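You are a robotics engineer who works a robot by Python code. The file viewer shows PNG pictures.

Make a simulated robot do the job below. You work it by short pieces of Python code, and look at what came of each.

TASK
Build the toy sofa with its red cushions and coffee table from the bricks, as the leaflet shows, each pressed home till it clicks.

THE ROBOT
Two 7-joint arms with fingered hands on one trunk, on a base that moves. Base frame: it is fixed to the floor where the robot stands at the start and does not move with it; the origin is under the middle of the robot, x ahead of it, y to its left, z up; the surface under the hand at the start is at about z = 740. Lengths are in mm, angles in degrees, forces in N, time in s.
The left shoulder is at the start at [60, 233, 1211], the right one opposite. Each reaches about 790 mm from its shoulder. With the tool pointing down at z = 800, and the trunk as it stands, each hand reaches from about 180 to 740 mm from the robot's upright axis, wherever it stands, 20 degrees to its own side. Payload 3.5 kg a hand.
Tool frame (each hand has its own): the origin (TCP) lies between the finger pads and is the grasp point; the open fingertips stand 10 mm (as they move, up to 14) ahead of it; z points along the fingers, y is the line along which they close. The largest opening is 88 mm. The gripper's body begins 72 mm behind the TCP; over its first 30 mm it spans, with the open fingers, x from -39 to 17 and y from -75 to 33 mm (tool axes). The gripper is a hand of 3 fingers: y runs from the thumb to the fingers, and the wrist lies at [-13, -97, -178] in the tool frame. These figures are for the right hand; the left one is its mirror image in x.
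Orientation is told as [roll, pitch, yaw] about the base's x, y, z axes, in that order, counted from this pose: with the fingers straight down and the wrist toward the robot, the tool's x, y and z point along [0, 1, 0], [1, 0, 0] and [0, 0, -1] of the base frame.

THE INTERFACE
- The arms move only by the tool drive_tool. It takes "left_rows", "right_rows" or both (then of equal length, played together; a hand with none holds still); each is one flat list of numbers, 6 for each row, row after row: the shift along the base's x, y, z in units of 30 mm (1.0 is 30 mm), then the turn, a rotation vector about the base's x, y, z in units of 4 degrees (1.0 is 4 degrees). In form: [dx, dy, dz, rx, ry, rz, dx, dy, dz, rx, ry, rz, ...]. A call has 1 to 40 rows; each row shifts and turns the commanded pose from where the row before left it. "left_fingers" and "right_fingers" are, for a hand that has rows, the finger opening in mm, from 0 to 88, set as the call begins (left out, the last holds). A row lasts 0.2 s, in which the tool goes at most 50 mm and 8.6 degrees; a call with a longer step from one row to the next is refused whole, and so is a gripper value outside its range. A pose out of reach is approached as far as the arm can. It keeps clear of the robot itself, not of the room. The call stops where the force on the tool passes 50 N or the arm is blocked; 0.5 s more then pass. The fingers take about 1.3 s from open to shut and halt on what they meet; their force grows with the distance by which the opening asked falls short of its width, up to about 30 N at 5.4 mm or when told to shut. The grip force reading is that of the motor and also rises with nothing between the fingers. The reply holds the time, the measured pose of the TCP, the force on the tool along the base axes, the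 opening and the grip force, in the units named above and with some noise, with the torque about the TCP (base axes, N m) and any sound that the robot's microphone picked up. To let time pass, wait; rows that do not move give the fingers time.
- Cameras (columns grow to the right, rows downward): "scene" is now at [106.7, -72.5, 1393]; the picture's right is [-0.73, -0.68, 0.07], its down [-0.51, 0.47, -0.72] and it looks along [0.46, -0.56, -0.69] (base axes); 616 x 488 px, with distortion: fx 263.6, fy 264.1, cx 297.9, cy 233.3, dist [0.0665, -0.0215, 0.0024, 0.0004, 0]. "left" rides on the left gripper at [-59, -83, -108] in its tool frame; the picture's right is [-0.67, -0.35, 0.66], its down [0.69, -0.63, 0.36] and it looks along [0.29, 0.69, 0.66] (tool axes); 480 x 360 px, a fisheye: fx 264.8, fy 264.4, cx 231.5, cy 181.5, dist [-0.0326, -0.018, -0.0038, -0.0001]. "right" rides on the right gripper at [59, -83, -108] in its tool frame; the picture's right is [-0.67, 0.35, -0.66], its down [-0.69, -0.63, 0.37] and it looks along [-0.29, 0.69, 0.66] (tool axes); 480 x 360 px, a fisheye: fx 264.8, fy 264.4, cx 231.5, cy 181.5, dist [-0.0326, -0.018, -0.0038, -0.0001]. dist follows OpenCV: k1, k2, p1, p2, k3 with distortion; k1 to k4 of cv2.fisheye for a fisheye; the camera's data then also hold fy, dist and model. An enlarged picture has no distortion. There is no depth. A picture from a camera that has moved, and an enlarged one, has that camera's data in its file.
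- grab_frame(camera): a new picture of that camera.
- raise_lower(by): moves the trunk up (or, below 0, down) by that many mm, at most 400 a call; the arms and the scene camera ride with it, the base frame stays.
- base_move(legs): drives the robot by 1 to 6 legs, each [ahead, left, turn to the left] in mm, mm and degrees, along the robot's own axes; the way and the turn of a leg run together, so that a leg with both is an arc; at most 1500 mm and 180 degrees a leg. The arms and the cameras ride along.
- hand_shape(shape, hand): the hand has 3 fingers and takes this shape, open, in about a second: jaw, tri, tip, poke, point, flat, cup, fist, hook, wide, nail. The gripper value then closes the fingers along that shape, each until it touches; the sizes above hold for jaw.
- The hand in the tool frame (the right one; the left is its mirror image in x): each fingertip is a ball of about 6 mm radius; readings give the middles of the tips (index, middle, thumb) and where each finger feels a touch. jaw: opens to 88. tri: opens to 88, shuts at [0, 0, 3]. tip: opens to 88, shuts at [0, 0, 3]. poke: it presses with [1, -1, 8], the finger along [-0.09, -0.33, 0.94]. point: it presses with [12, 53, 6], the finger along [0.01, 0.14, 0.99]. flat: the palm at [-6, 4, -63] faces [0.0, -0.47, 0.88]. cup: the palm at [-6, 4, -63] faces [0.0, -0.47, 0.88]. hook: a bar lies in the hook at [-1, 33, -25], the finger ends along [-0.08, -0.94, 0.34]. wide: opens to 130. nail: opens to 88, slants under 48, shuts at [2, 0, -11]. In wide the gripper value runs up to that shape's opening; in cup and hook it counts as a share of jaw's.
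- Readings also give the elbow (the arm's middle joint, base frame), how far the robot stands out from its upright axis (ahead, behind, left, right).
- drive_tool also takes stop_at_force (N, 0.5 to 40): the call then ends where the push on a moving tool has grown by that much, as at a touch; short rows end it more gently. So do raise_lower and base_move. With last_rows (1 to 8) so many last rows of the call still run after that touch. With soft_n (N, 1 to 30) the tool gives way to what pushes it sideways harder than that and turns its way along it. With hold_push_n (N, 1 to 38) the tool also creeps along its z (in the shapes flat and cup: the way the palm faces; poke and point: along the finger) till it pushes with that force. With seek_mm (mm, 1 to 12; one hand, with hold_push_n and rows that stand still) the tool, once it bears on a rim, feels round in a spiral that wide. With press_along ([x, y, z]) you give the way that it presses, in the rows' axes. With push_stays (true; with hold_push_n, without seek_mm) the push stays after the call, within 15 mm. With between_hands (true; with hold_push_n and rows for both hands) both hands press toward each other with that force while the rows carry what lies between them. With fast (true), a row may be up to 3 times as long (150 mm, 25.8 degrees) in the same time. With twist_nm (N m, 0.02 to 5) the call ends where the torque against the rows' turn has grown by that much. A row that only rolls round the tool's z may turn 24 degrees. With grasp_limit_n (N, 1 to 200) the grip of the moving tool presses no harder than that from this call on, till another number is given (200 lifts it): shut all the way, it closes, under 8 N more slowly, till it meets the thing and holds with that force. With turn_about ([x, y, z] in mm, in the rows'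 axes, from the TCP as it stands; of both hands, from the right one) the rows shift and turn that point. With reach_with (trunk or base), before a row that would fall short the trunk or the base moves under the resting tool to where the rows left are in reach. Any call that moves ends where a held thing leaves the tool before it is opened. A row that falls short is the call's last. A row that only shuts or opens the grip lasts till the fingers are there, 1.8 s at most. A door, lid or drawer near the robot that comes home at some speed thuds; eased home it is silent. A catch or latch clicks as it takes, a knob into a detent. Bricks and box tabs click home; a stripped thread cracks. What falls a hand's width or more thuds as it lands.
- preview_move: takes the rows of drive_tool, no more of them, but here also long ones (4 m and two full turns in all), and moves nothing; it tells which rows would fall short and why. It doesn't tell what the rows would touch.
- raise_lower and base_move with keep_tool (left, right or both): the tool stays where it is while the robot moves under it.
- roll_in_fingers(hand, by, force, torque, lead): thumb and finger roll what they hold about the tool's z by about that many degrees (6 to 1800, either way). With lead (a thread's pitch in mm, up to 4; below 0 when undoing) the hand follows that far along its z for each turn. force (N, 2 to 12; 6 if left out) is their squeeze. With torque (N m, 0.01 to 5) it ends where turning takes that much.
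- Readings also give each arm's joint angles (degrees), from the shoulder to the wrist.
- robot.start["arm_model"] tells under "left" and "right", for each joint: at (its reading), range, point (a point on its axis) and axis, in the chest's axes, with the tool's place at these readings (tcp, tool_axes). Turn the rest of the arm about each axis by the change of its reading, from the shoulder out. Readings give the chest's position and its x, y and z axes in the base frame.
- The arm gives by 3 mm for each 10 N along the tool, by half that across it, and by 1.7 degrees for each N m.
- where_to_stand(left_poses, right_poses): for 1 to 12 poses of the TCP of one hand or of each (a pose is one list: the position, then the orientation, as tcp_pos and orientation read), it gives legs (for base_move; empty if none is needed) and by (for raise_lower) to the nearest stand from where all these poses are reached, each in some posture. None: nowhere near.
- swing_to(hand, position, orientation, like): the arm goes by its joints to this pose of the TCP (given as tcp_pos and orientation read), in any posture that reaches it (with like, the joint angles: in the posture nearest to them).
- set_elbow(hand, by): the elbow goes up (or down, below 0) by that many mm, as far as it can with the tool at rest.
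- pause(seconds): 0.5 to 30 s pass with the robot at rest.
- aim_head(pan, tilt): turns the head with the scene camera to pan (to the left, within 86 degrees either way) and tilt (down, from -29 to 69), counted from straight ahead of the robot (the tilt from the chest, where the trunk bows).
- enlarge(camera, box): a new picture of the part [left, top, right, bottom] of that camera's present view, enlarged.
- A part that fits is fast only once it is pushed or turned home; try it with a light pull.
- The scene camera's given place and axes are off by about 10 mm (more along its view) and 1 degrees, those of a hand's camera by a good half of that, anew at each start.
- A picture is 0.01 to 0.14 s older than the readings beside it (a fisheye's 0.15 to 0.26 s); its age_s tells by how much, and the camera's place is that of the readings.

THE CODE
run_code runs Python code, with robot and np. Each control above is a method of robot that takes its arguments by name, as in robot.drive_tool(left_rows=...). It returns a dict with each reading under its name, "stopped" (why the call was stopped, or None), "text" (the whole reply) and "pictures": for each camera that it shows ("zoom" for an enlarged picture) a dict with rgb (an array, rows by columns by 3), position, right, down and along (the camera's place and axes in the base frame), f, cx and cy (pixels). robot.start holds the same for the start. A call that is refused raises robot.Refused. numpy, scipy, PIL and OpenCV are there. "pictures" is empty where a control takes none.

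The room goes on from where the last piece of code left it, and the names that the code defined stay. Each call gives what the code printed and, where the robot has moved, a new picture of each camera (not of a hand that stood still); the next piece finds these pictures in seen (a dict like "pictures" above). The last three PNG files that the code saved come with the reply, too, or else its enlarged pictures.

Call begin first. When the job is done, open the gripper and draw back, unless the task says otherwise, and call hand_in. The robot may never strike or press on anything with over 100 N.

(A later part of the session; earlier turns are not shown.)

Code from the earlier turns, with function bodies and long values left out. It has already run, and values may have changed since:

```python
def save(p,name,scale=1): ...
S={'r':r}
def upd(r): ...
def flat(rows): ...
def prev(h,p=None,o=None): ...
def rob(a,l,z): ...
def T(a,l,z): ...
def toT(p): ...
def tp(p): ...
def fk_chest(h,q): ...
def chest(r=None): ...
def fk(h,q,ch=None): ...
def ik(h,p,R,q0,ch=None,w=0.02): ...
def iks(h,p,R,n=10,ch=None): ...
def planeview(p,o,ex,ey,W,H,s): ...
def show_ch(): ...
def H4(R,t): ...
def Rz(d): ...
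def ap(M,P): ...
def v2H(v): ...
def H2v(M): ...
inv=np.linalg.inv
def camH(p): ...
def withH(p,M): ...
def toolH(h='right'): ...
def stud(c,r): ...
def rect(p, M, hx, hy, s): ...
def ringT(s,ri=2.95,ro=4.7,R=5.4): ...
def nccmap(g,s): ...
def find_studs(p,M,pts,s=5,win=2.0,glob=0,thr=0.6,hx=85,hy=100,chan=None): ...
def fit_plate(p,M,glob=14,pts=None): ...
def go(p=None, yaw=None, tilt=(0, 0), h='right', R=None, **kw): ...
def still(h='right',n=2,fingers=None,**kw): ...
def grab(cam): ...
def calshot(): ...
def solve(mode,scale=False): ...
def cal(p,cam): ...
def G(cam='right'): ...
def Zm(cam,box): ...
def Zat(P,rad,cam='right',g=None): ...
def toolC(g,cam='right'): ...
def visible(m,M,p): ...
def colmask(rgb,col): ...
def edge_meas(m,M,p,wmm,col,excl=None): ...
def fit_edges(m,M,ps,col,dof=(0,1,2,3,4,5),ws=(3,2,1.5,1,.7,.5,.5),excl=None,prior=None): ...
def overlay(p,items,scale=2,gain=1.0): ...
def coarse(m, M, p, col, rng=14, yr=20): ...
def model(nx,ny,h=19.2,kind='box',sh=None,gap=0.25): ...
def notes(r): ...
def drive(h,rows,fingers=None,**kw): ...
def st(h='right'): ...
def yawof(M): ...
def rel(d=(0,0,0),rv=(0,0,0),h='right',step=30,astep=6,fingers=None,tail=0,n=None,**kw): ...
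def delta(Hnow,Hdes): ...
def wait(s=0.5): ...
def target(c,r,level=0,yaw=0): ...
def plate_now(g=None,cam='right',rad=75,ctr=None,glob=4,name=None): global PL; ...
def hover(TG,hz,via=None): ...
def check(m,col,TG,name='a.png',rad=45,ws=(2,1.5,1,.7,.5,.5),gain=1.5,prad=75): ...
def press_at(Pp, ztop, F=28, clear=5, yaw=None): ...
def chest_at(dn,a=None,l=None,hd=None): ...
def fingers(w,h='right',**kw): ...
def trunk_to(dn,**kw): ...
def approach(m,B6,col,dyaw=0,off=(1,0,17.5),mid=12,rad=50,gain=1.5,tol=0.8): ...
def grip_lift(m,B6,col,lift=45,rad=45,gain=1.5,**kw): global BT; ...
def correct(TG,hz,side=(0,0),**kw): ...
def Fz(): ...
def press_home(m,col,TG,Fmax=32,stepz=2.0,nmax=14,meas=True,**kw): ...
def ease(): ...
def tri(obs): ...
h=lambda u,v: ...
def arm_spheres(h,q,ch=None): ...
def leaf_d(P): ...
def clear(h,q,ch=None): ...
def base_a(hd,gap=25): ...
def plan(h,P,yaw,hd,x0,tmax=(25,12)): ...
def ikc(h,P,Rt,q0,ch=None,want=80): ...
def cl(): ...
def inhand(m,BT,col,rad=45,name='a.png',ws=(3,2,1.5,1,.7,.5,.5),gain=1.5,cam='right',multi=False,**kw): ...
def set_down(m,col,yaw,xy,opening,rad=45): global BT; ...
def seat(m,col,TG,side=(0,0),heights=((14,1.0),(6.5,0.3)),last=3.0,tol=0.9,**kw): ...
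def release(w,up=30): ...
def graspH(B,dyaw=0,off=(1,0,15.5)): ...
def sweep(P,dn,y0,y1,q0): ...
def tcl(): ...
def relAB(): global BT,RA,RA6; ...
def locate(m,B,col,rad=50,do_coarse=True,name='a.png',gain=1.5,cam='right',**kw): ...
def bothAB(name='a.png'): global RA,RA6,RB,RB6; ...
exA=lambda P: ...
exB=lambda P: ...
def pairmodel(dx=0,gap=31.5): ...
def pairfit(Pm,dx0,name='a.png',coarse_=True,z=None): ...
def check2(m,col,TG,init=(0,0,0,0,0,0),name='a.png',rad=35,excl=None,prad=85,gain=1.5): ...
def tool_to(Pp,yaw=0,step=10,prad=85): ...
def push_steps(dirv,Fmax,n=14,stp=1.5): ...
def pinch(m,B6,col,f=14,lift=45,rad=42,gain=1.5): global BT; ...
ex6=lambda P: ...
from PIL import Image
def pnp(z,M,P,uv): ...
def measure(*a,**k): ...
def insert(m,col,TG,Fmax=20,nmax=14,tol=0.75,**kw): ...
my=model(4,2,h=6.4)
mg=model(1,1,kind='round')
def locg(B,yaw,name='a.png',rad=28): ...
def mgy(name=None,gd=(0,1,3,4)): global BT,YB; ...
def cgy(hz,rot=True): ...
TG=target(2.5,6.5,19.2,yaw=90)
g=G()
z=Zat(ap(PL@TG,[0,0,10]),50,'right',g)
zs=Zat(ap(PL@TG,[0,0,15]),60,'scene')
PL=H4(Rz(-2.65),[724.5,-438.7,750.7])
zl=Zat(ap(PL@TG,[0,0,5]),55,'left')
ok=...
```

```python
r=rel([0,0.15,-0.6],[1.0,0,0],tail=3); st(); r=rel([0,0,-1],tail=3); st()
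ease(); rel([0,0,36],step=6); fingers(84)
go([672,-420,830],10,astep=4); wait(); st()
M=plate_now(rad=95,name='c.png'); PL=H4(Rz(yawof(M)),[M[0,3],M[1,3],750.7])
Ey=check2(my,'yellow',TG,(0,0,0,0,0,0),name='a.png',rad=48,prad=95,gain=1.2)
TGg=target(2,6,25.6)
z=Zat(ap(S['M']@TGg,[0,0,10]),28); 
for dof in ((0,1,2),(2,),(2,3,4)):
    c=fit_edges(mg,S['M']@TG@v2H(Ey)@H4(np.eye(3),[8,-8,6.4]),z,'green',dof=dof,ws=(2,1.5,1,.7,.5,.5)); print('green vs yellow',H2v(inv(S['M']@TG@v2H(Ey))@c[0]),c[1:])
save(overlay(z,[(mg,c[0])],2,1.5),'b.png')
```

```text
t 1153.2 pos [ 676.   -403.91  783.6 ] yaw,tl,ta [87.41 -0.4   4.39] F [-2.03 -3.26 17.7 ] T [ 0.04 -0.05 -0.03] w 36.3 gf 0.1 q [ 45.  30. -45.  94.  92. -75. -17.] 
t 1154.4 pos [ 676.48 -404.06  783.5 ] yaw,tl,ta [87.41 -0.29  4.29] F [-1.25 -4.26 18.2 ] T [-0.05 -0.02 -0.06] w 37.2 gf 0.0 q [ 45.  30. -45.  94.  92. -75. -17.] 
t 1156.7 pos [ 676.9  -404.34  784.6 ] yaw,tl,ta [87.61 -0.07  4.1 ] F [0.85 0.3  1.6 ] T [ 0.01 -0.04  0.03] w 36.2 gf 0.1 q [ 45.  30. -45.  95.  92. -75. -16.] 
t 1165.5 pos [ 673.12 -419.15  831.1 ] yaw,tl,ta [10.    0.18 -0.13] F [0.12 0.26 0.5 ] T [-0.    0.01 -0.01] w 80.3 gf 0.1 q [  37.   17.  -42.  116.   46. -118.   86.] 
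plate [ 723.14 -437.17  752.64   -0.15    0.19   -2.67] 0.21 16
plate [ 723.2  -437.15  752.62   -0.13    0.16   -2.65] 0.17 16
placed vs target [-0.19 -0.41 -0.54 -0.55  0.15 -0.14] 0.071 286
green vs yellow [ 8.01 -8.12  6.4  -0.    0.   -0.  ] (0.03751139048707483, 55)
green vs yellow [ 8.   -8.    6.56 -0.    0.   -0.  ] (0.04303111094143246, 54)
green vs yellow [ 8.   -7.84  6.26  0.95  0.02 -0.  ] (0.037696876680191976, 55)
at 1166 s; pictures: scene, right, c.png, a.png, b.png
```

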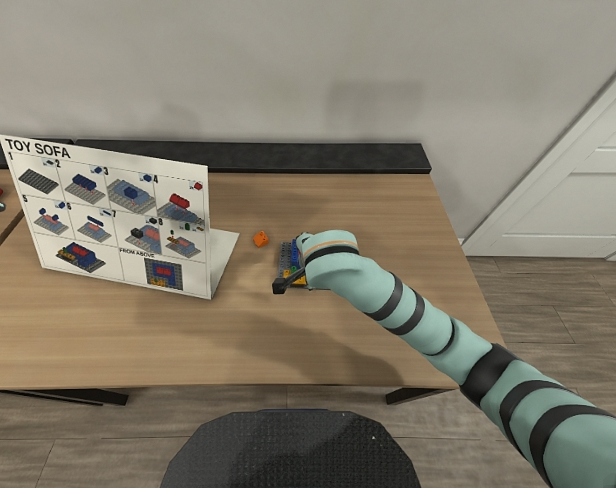

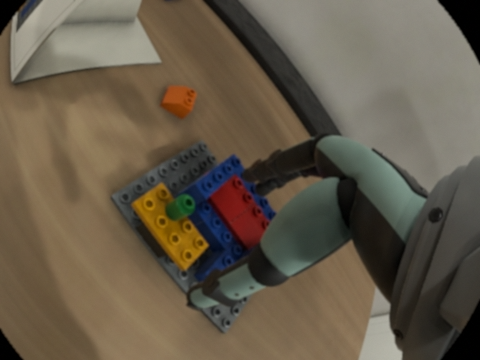

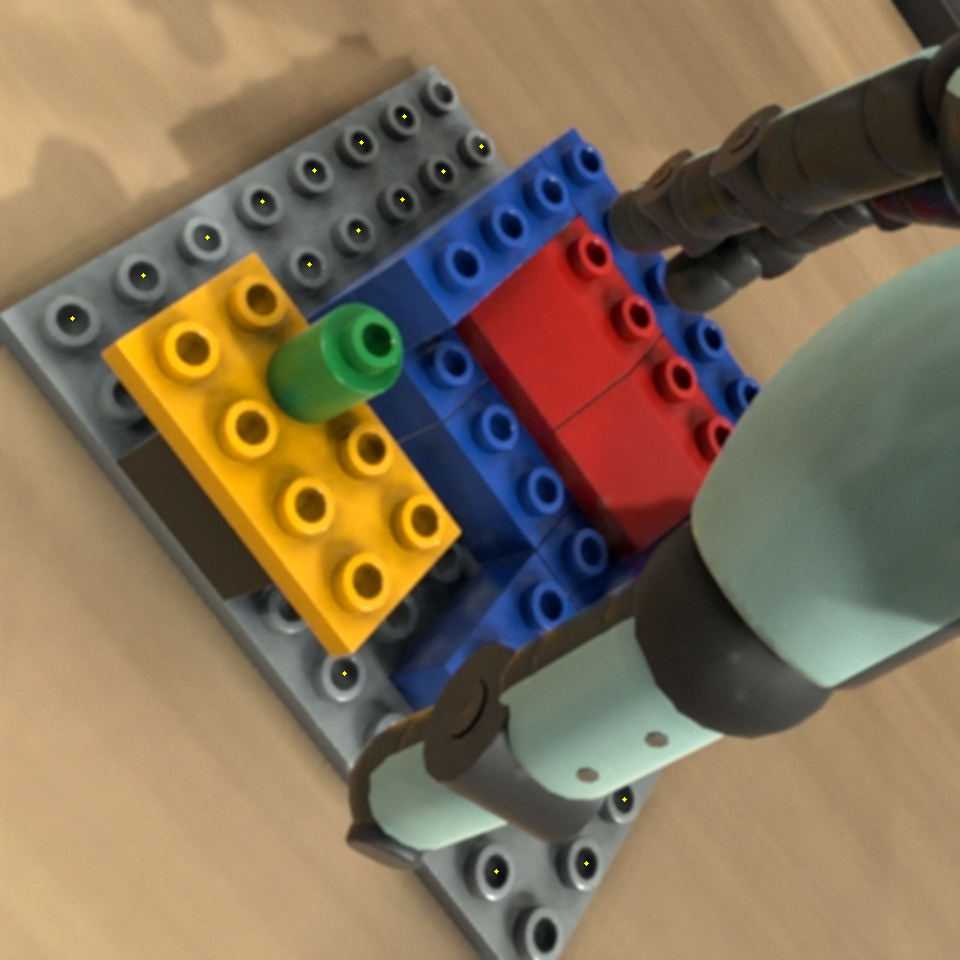

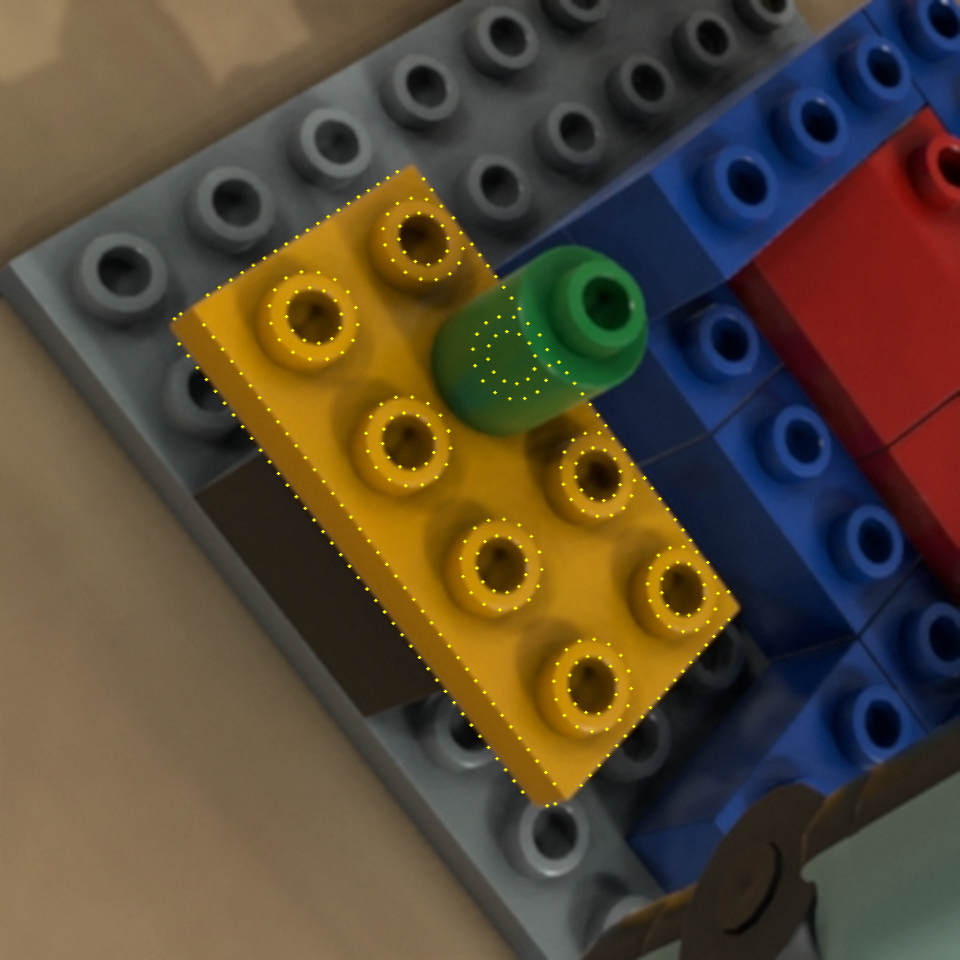

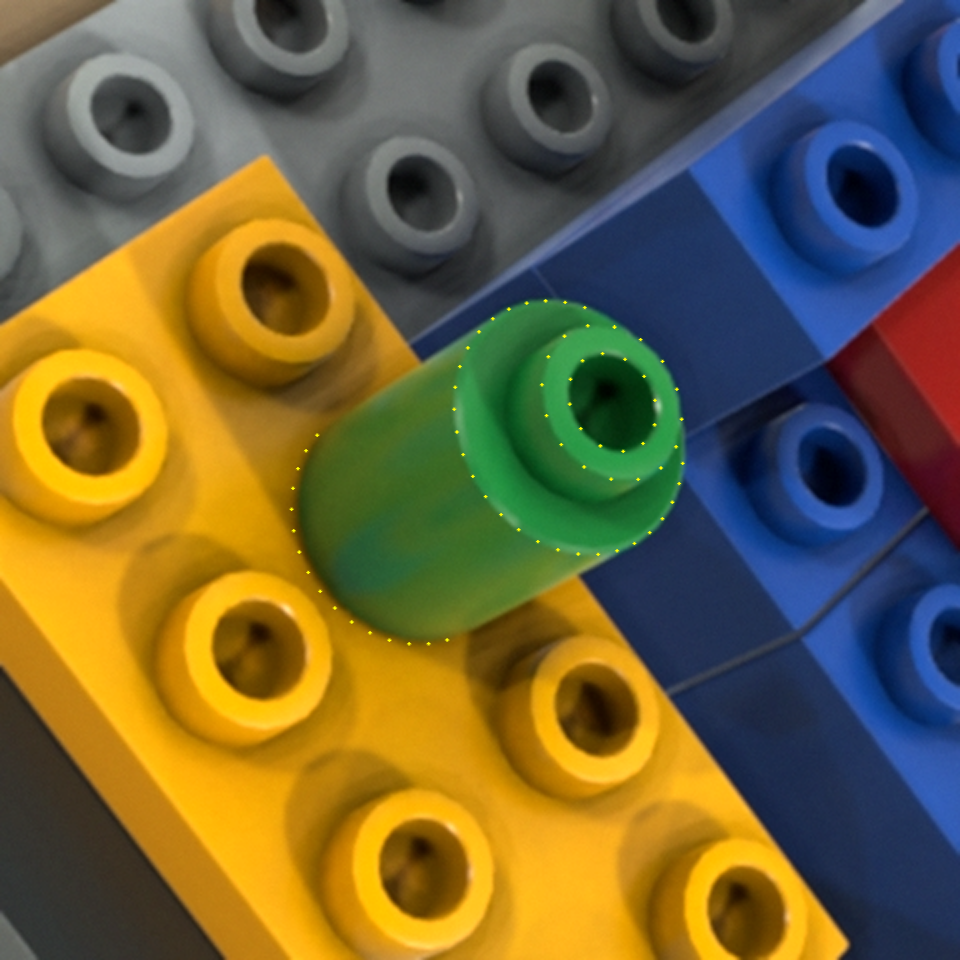

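```python
r=upd(robot.hand_shape(shape='tip',hand='right')); fingers(24); wait(); ft=np.array(S['r']['right_fingertips']); print(ft)
P=stud(2,6)+[-ft[0,1]-0.8,-ft[0,0],44.8+10+6]
tool_to(P,0,step=6,prad=95); st()
g=G(); z=Zat(ap(PL@TGg,[0,0,20]),30,'right',g); save(np.clip(z['rgb']*1.4,0,255).astype(np.uint8),'a.png')
zl=Zat(ap(PL@TGg,[0,0,20]),40,'left'); save(np.clip(zl['rgb']*1.4,0,255).astype(np.uint8),'c.png')
```

```text
[[ -0.2  18.6   2.6]
 [ -7.   -3.3 -39.6]
 [  0.  -18.9   1.8]]
plate [ 723.16 -437.28  752.55   -0.11    0.18   -2.67] 0.2 21
plate [ 723.93 -437.22  751.49   -0.19    0.18   -2.73] 0.22 18
t 1173.1 pos [ 667.45 -394.74  813.8 ] yaw,tl,ta [-2.6 -0.1 -0. ] F [-0.07  0.5  -0.2 ] T [-0.02  0.   -0.02] w 25.2 gf 0.1 q [  37.   10.  -47.  110.   40. -126.  103.]
at 1173 s; pictures: scene, right, a.png, c.png
```

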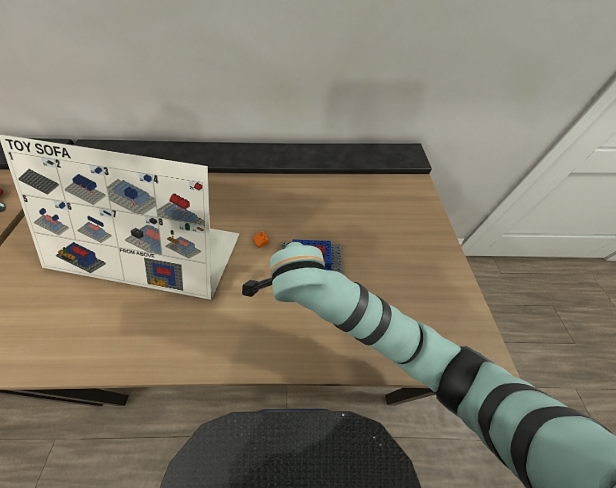

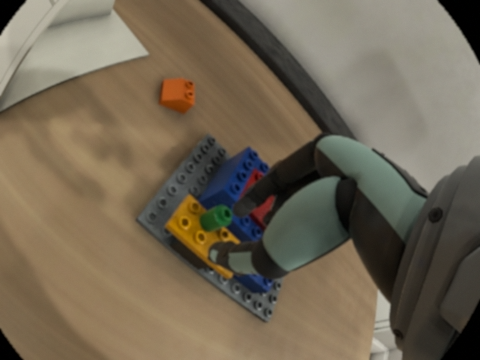

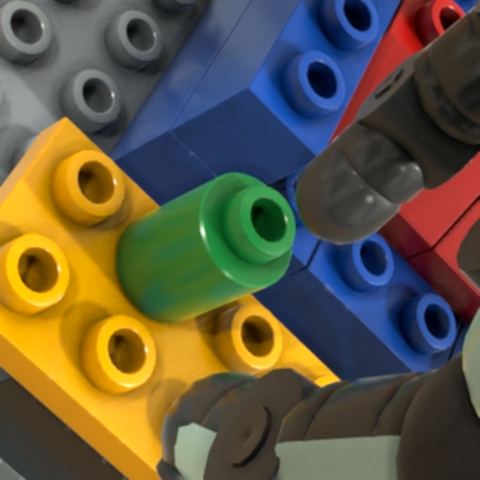

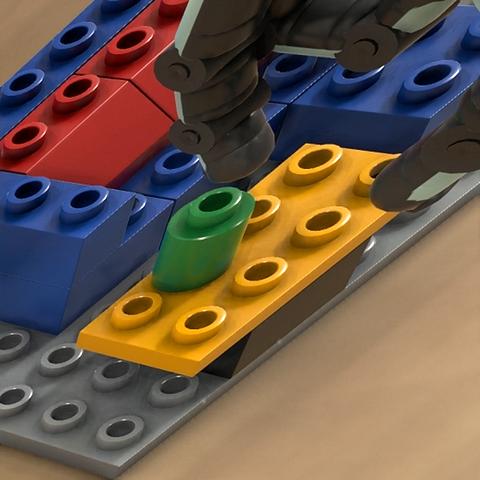

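```python
rel([0,0,-3.5],tail=2); st()
for i in range(8):
    r=rel([0,0,-1.2],tail=3); st()
    if Fz()>5: break
print(S['r'].get('right_touch'))
ease(); rel([0,0,30],step=8)
r=upd(robot.hand_shape(shape='jaw',hand='right')); fingers(88)
go([690,-440,835],0); wait()
Ey=check2(my,'yellow',TG,(0,0,0,0,0,0),name='a.png',rad=48,prad=95,gain=1.2)
z=Zat(ap(S['M']@TGg,[0,0,10]),28)
for dof in ((0,1,2),(2,3,4)):
    c=fit_edges(mg,S['M']@TG@v2H(Ey)@H4(np.eye(3),[8,-8,6.4]),z,'green',dof=dof,ws=(2,1.5,1,.7,.5,.5)); print('green vs yellow',H2v(inv(S['M']@TG@v2H(Ey))@c[0]),c[1:])
go([660,-520,900],15); go([620,-680,950],30); wait(); st(); cl(); tcl()
zs=Zat(ap(PL,[0,0,15]),105,'scene'); save(np.clip(zs['rgb']*1.3,0,255).astype(np.uint8),'b.png')
zl=Zat(ap(PL,[0,0,15]),95,'left'); save(np.clip(zl['rgb']*1.4,0,255).astype(np.uint8),'c.png')
```

```text
t 1173.9 pos [ 669.04 -393.23  807.5 ] yaw,tl,ta [-2.6  -0.2  -0.01] F [-0.05  1.04  1.  ] T [0.05 0.01 0.01] w 25.2 gf 0.0 q [  37.   11.  -47.  110.   39. -124.  103.] 
t 1174.8 pos [ 669.01 -393.45  807.  ] yaw,tl,ta [-2.6 -0.1 -0. ] F [ 0.32 -0.31 -0.4 ] T [0.02 0.01 0.03] w 25.2 gf 0.0 q [  37.   11.  -48.  110.   39. -124.  103.] 
t 1175.7 pos [ 667.97 -393.5   806.3 ] yaw,tl,ta [-2.6 -0.1 -0. ] F [-0.   -1.49 -0.3 ] T [-0.01  0.02  0.01] w 25.2 gf 0.0 q [  37.   11.  -48.  109.   39. -124.  103.] 
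t 1176.6 pos [ 667.05 -393.29  806.1 ] yaw,tl,ta [-2.6  -0.2   0.09] F [ 0.36 -0.4   1.4 ] T [-0.02 -0.07  0.01] w 25.6 gf 0.0 q [  37.   11.  -48.  110.   39. -124.  103.] 
t 1177.5 pos [ 666.83 -393.58  806.5 ] yaw,tl,ta [-2.5  -0.5   0.08] F [ 0.67 -0.4   4.4 ] T [ 0.   -0.13 -0.03] w 23.2 gf 0.0 q [  37.   11.  -48.  110.   39. -124.  103.] 
t 1178.6 pos [ 668.07 -394.1   804.5 ] yaw,tl,ta [-2.6  -0.3   0.09] F [0.43 0.89 4.8 ] T [ 0.04 -0.12  0.03] w 27.3 gf 0.1 q [  37.   11.  -48.  110.   38. -123.  103.] 
[[2.0, 19.0, 9.8], None, None]
t 1180.4 pos [ 666.4  -394.48  806.3 ] yaw,tl,ta [-2.6 -0.1 -0. ] F [-0.19  1.74  1.4 ] T [ 0.01 -0.03  0.03] w 24.1 gf 0.0 q [  37.   11.  -48.  110.   40. -124.  104.] 
plate [ 724.98 -439.33  751.69   -0.11    0.13   -2.67] 0.19 13
placed vs target [-0.25 -0.41 -0.67 -0.45  0.24 -0.13] 0.064 302
green vs yellow [ 8.   -7.99  6.72 -0.    0.    0.  ] (0.027465984950178383, 59)
green vs yellow [ 8.01 -7.97  6.64  0.21 -0.05  0.  ] (0.03139516184385775, 59)
t 1187.9 pos [ 617.31 -680.04  950.8 ] yaw,tl,ta [29.8  -0.53  0.07] F [-0.19 -0.07  0.6 ] T [ 0.01 -0.01  0.01] w 88.2 gf 0.0 q [  13.   52.   13.  137.  102. -112.   45.] 
   clearance 429 21 elbow [ 347.99 -870.36  958.1 ] z 950.8 [  13.   52.   13.  137.  102. -112.   45.] [-220.0, 235.0]
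   table clearance 190 6
at 1188 s; pictures: scene, right, a.png, b.png, c.png
```

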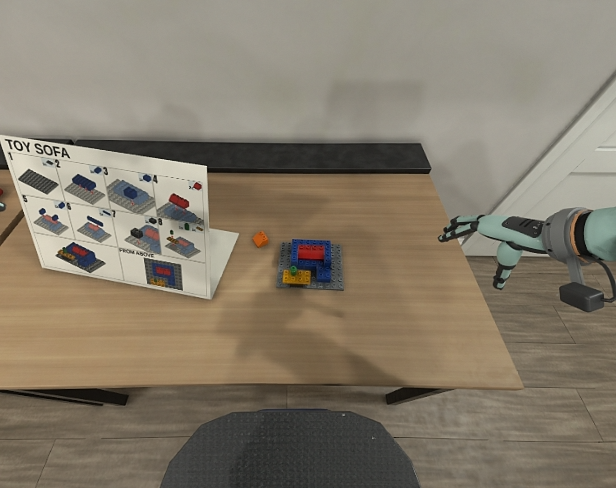

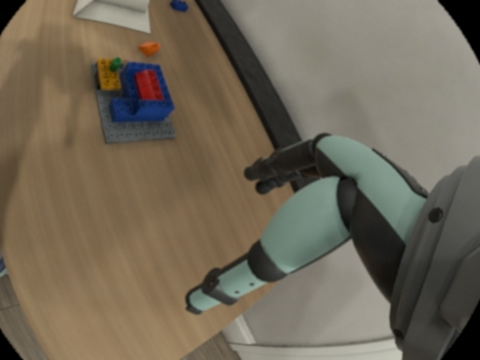

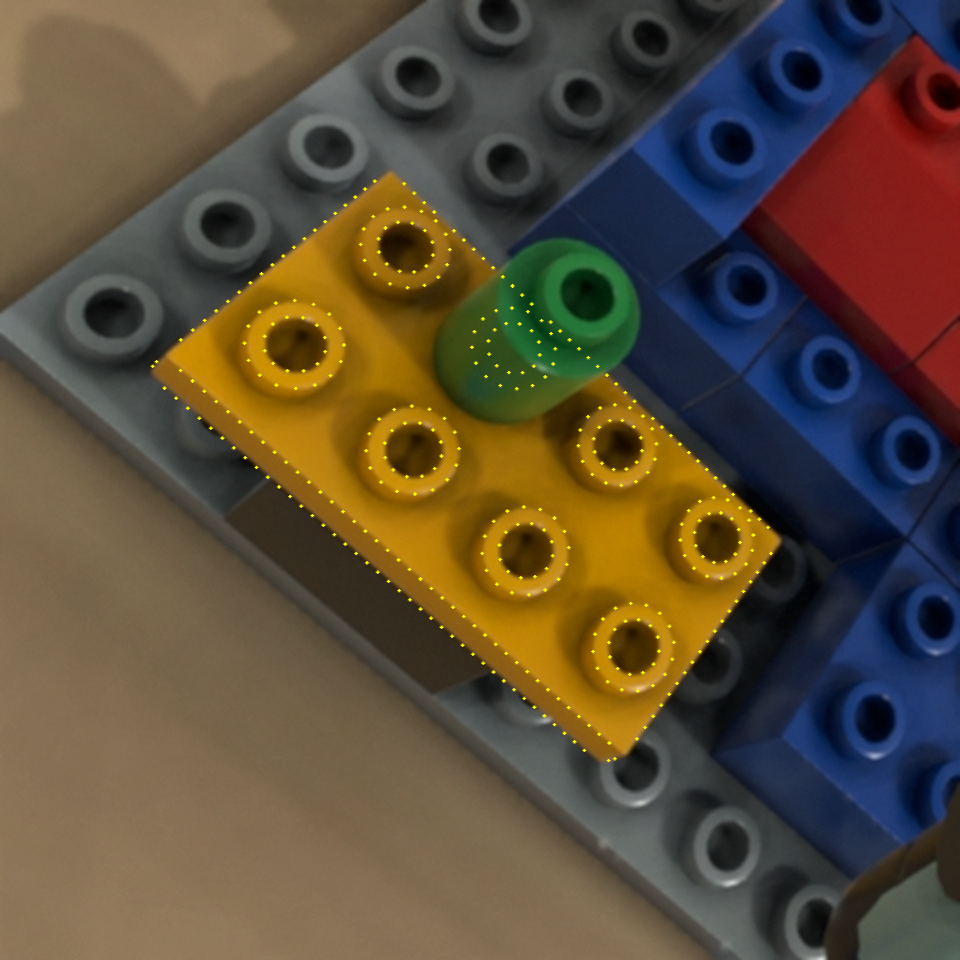

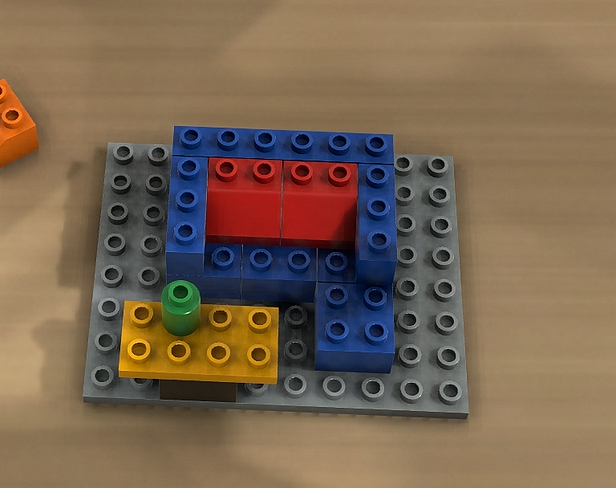

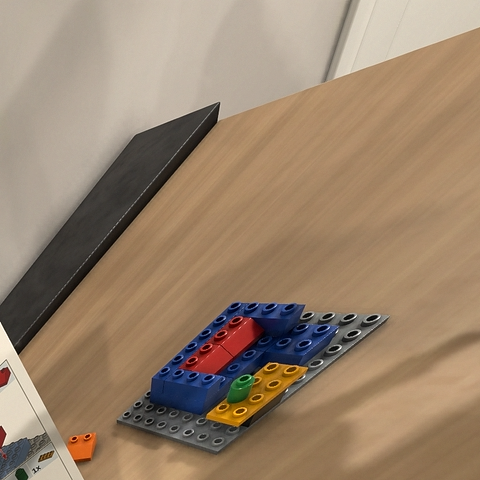

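```python
wait(3)
z=Zat(ap(PL,[0,0,15]),85,'right'); Image.fromarray(np.clip(z['rgb']*1.7,0,255).astype(np.uint8)).resize((960,960),Image.BICUBIC).save('a.png')
z=robot.enlarge(camera='scene',box=[48,232,118,285])['pictures']['zoom']; save(np.clip(z['rgb']*1.5,0,255).astype(np.uint8),'b.png')
z=robot.enlarge(camera='scene',box=[130,250,196,298])['pictures']['zoom']; save(np.clip(z['rgb']*1.5,0,255).astype(np.uint8),'c.png')
print(S['r']['left_grip_width'],S['r']['right_grip_width'],H2v(PL))
```

```text
87.5 88.2 [ 723.14 -437.17  750.7     0.      0.     -2.67]
at 1191 s; pictures: scene, a.png, b.png, c.png
```

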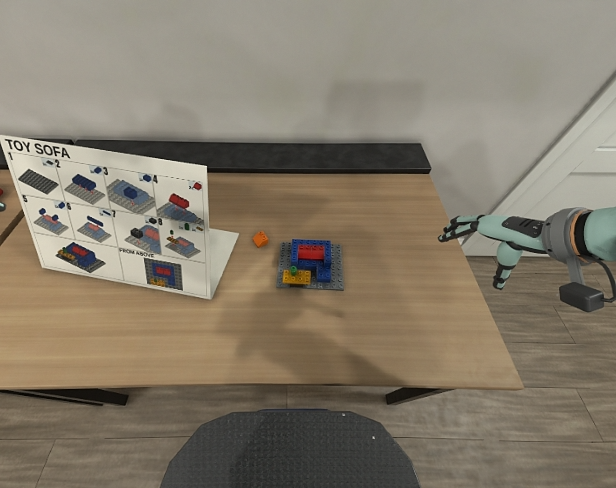

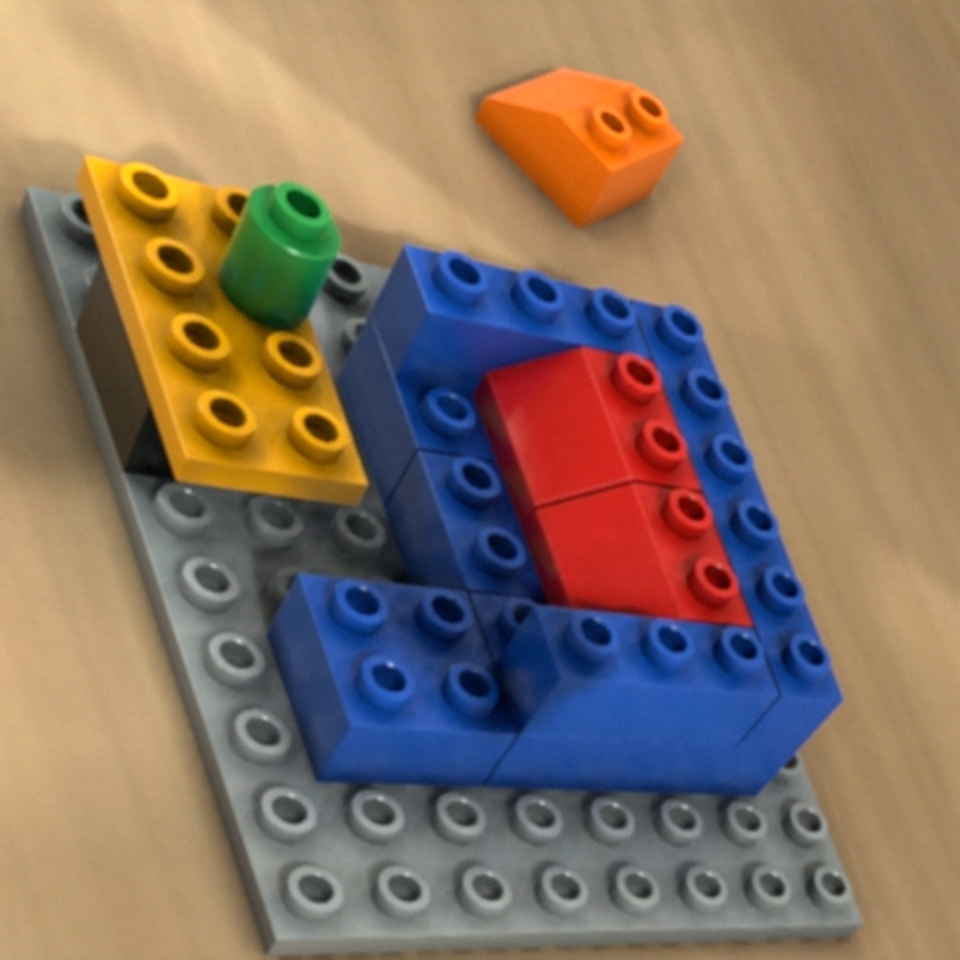

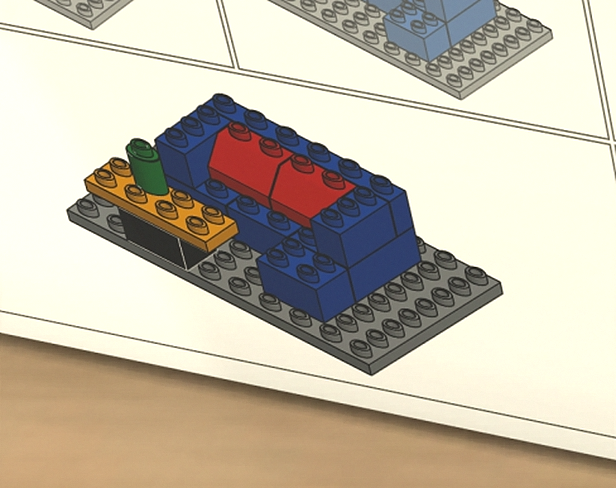

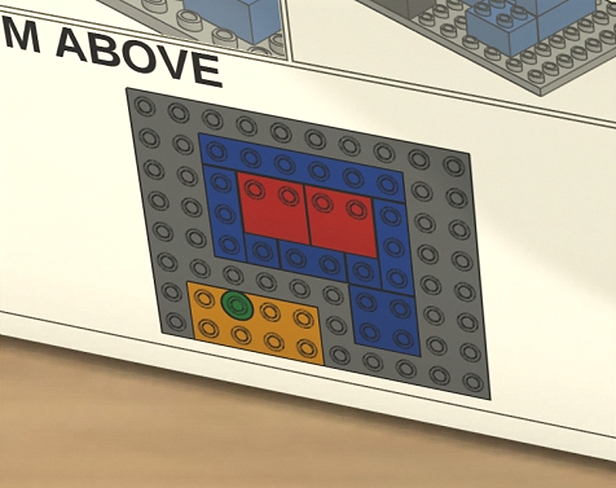

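Request:
hand_in()

```text
Handed in.
```

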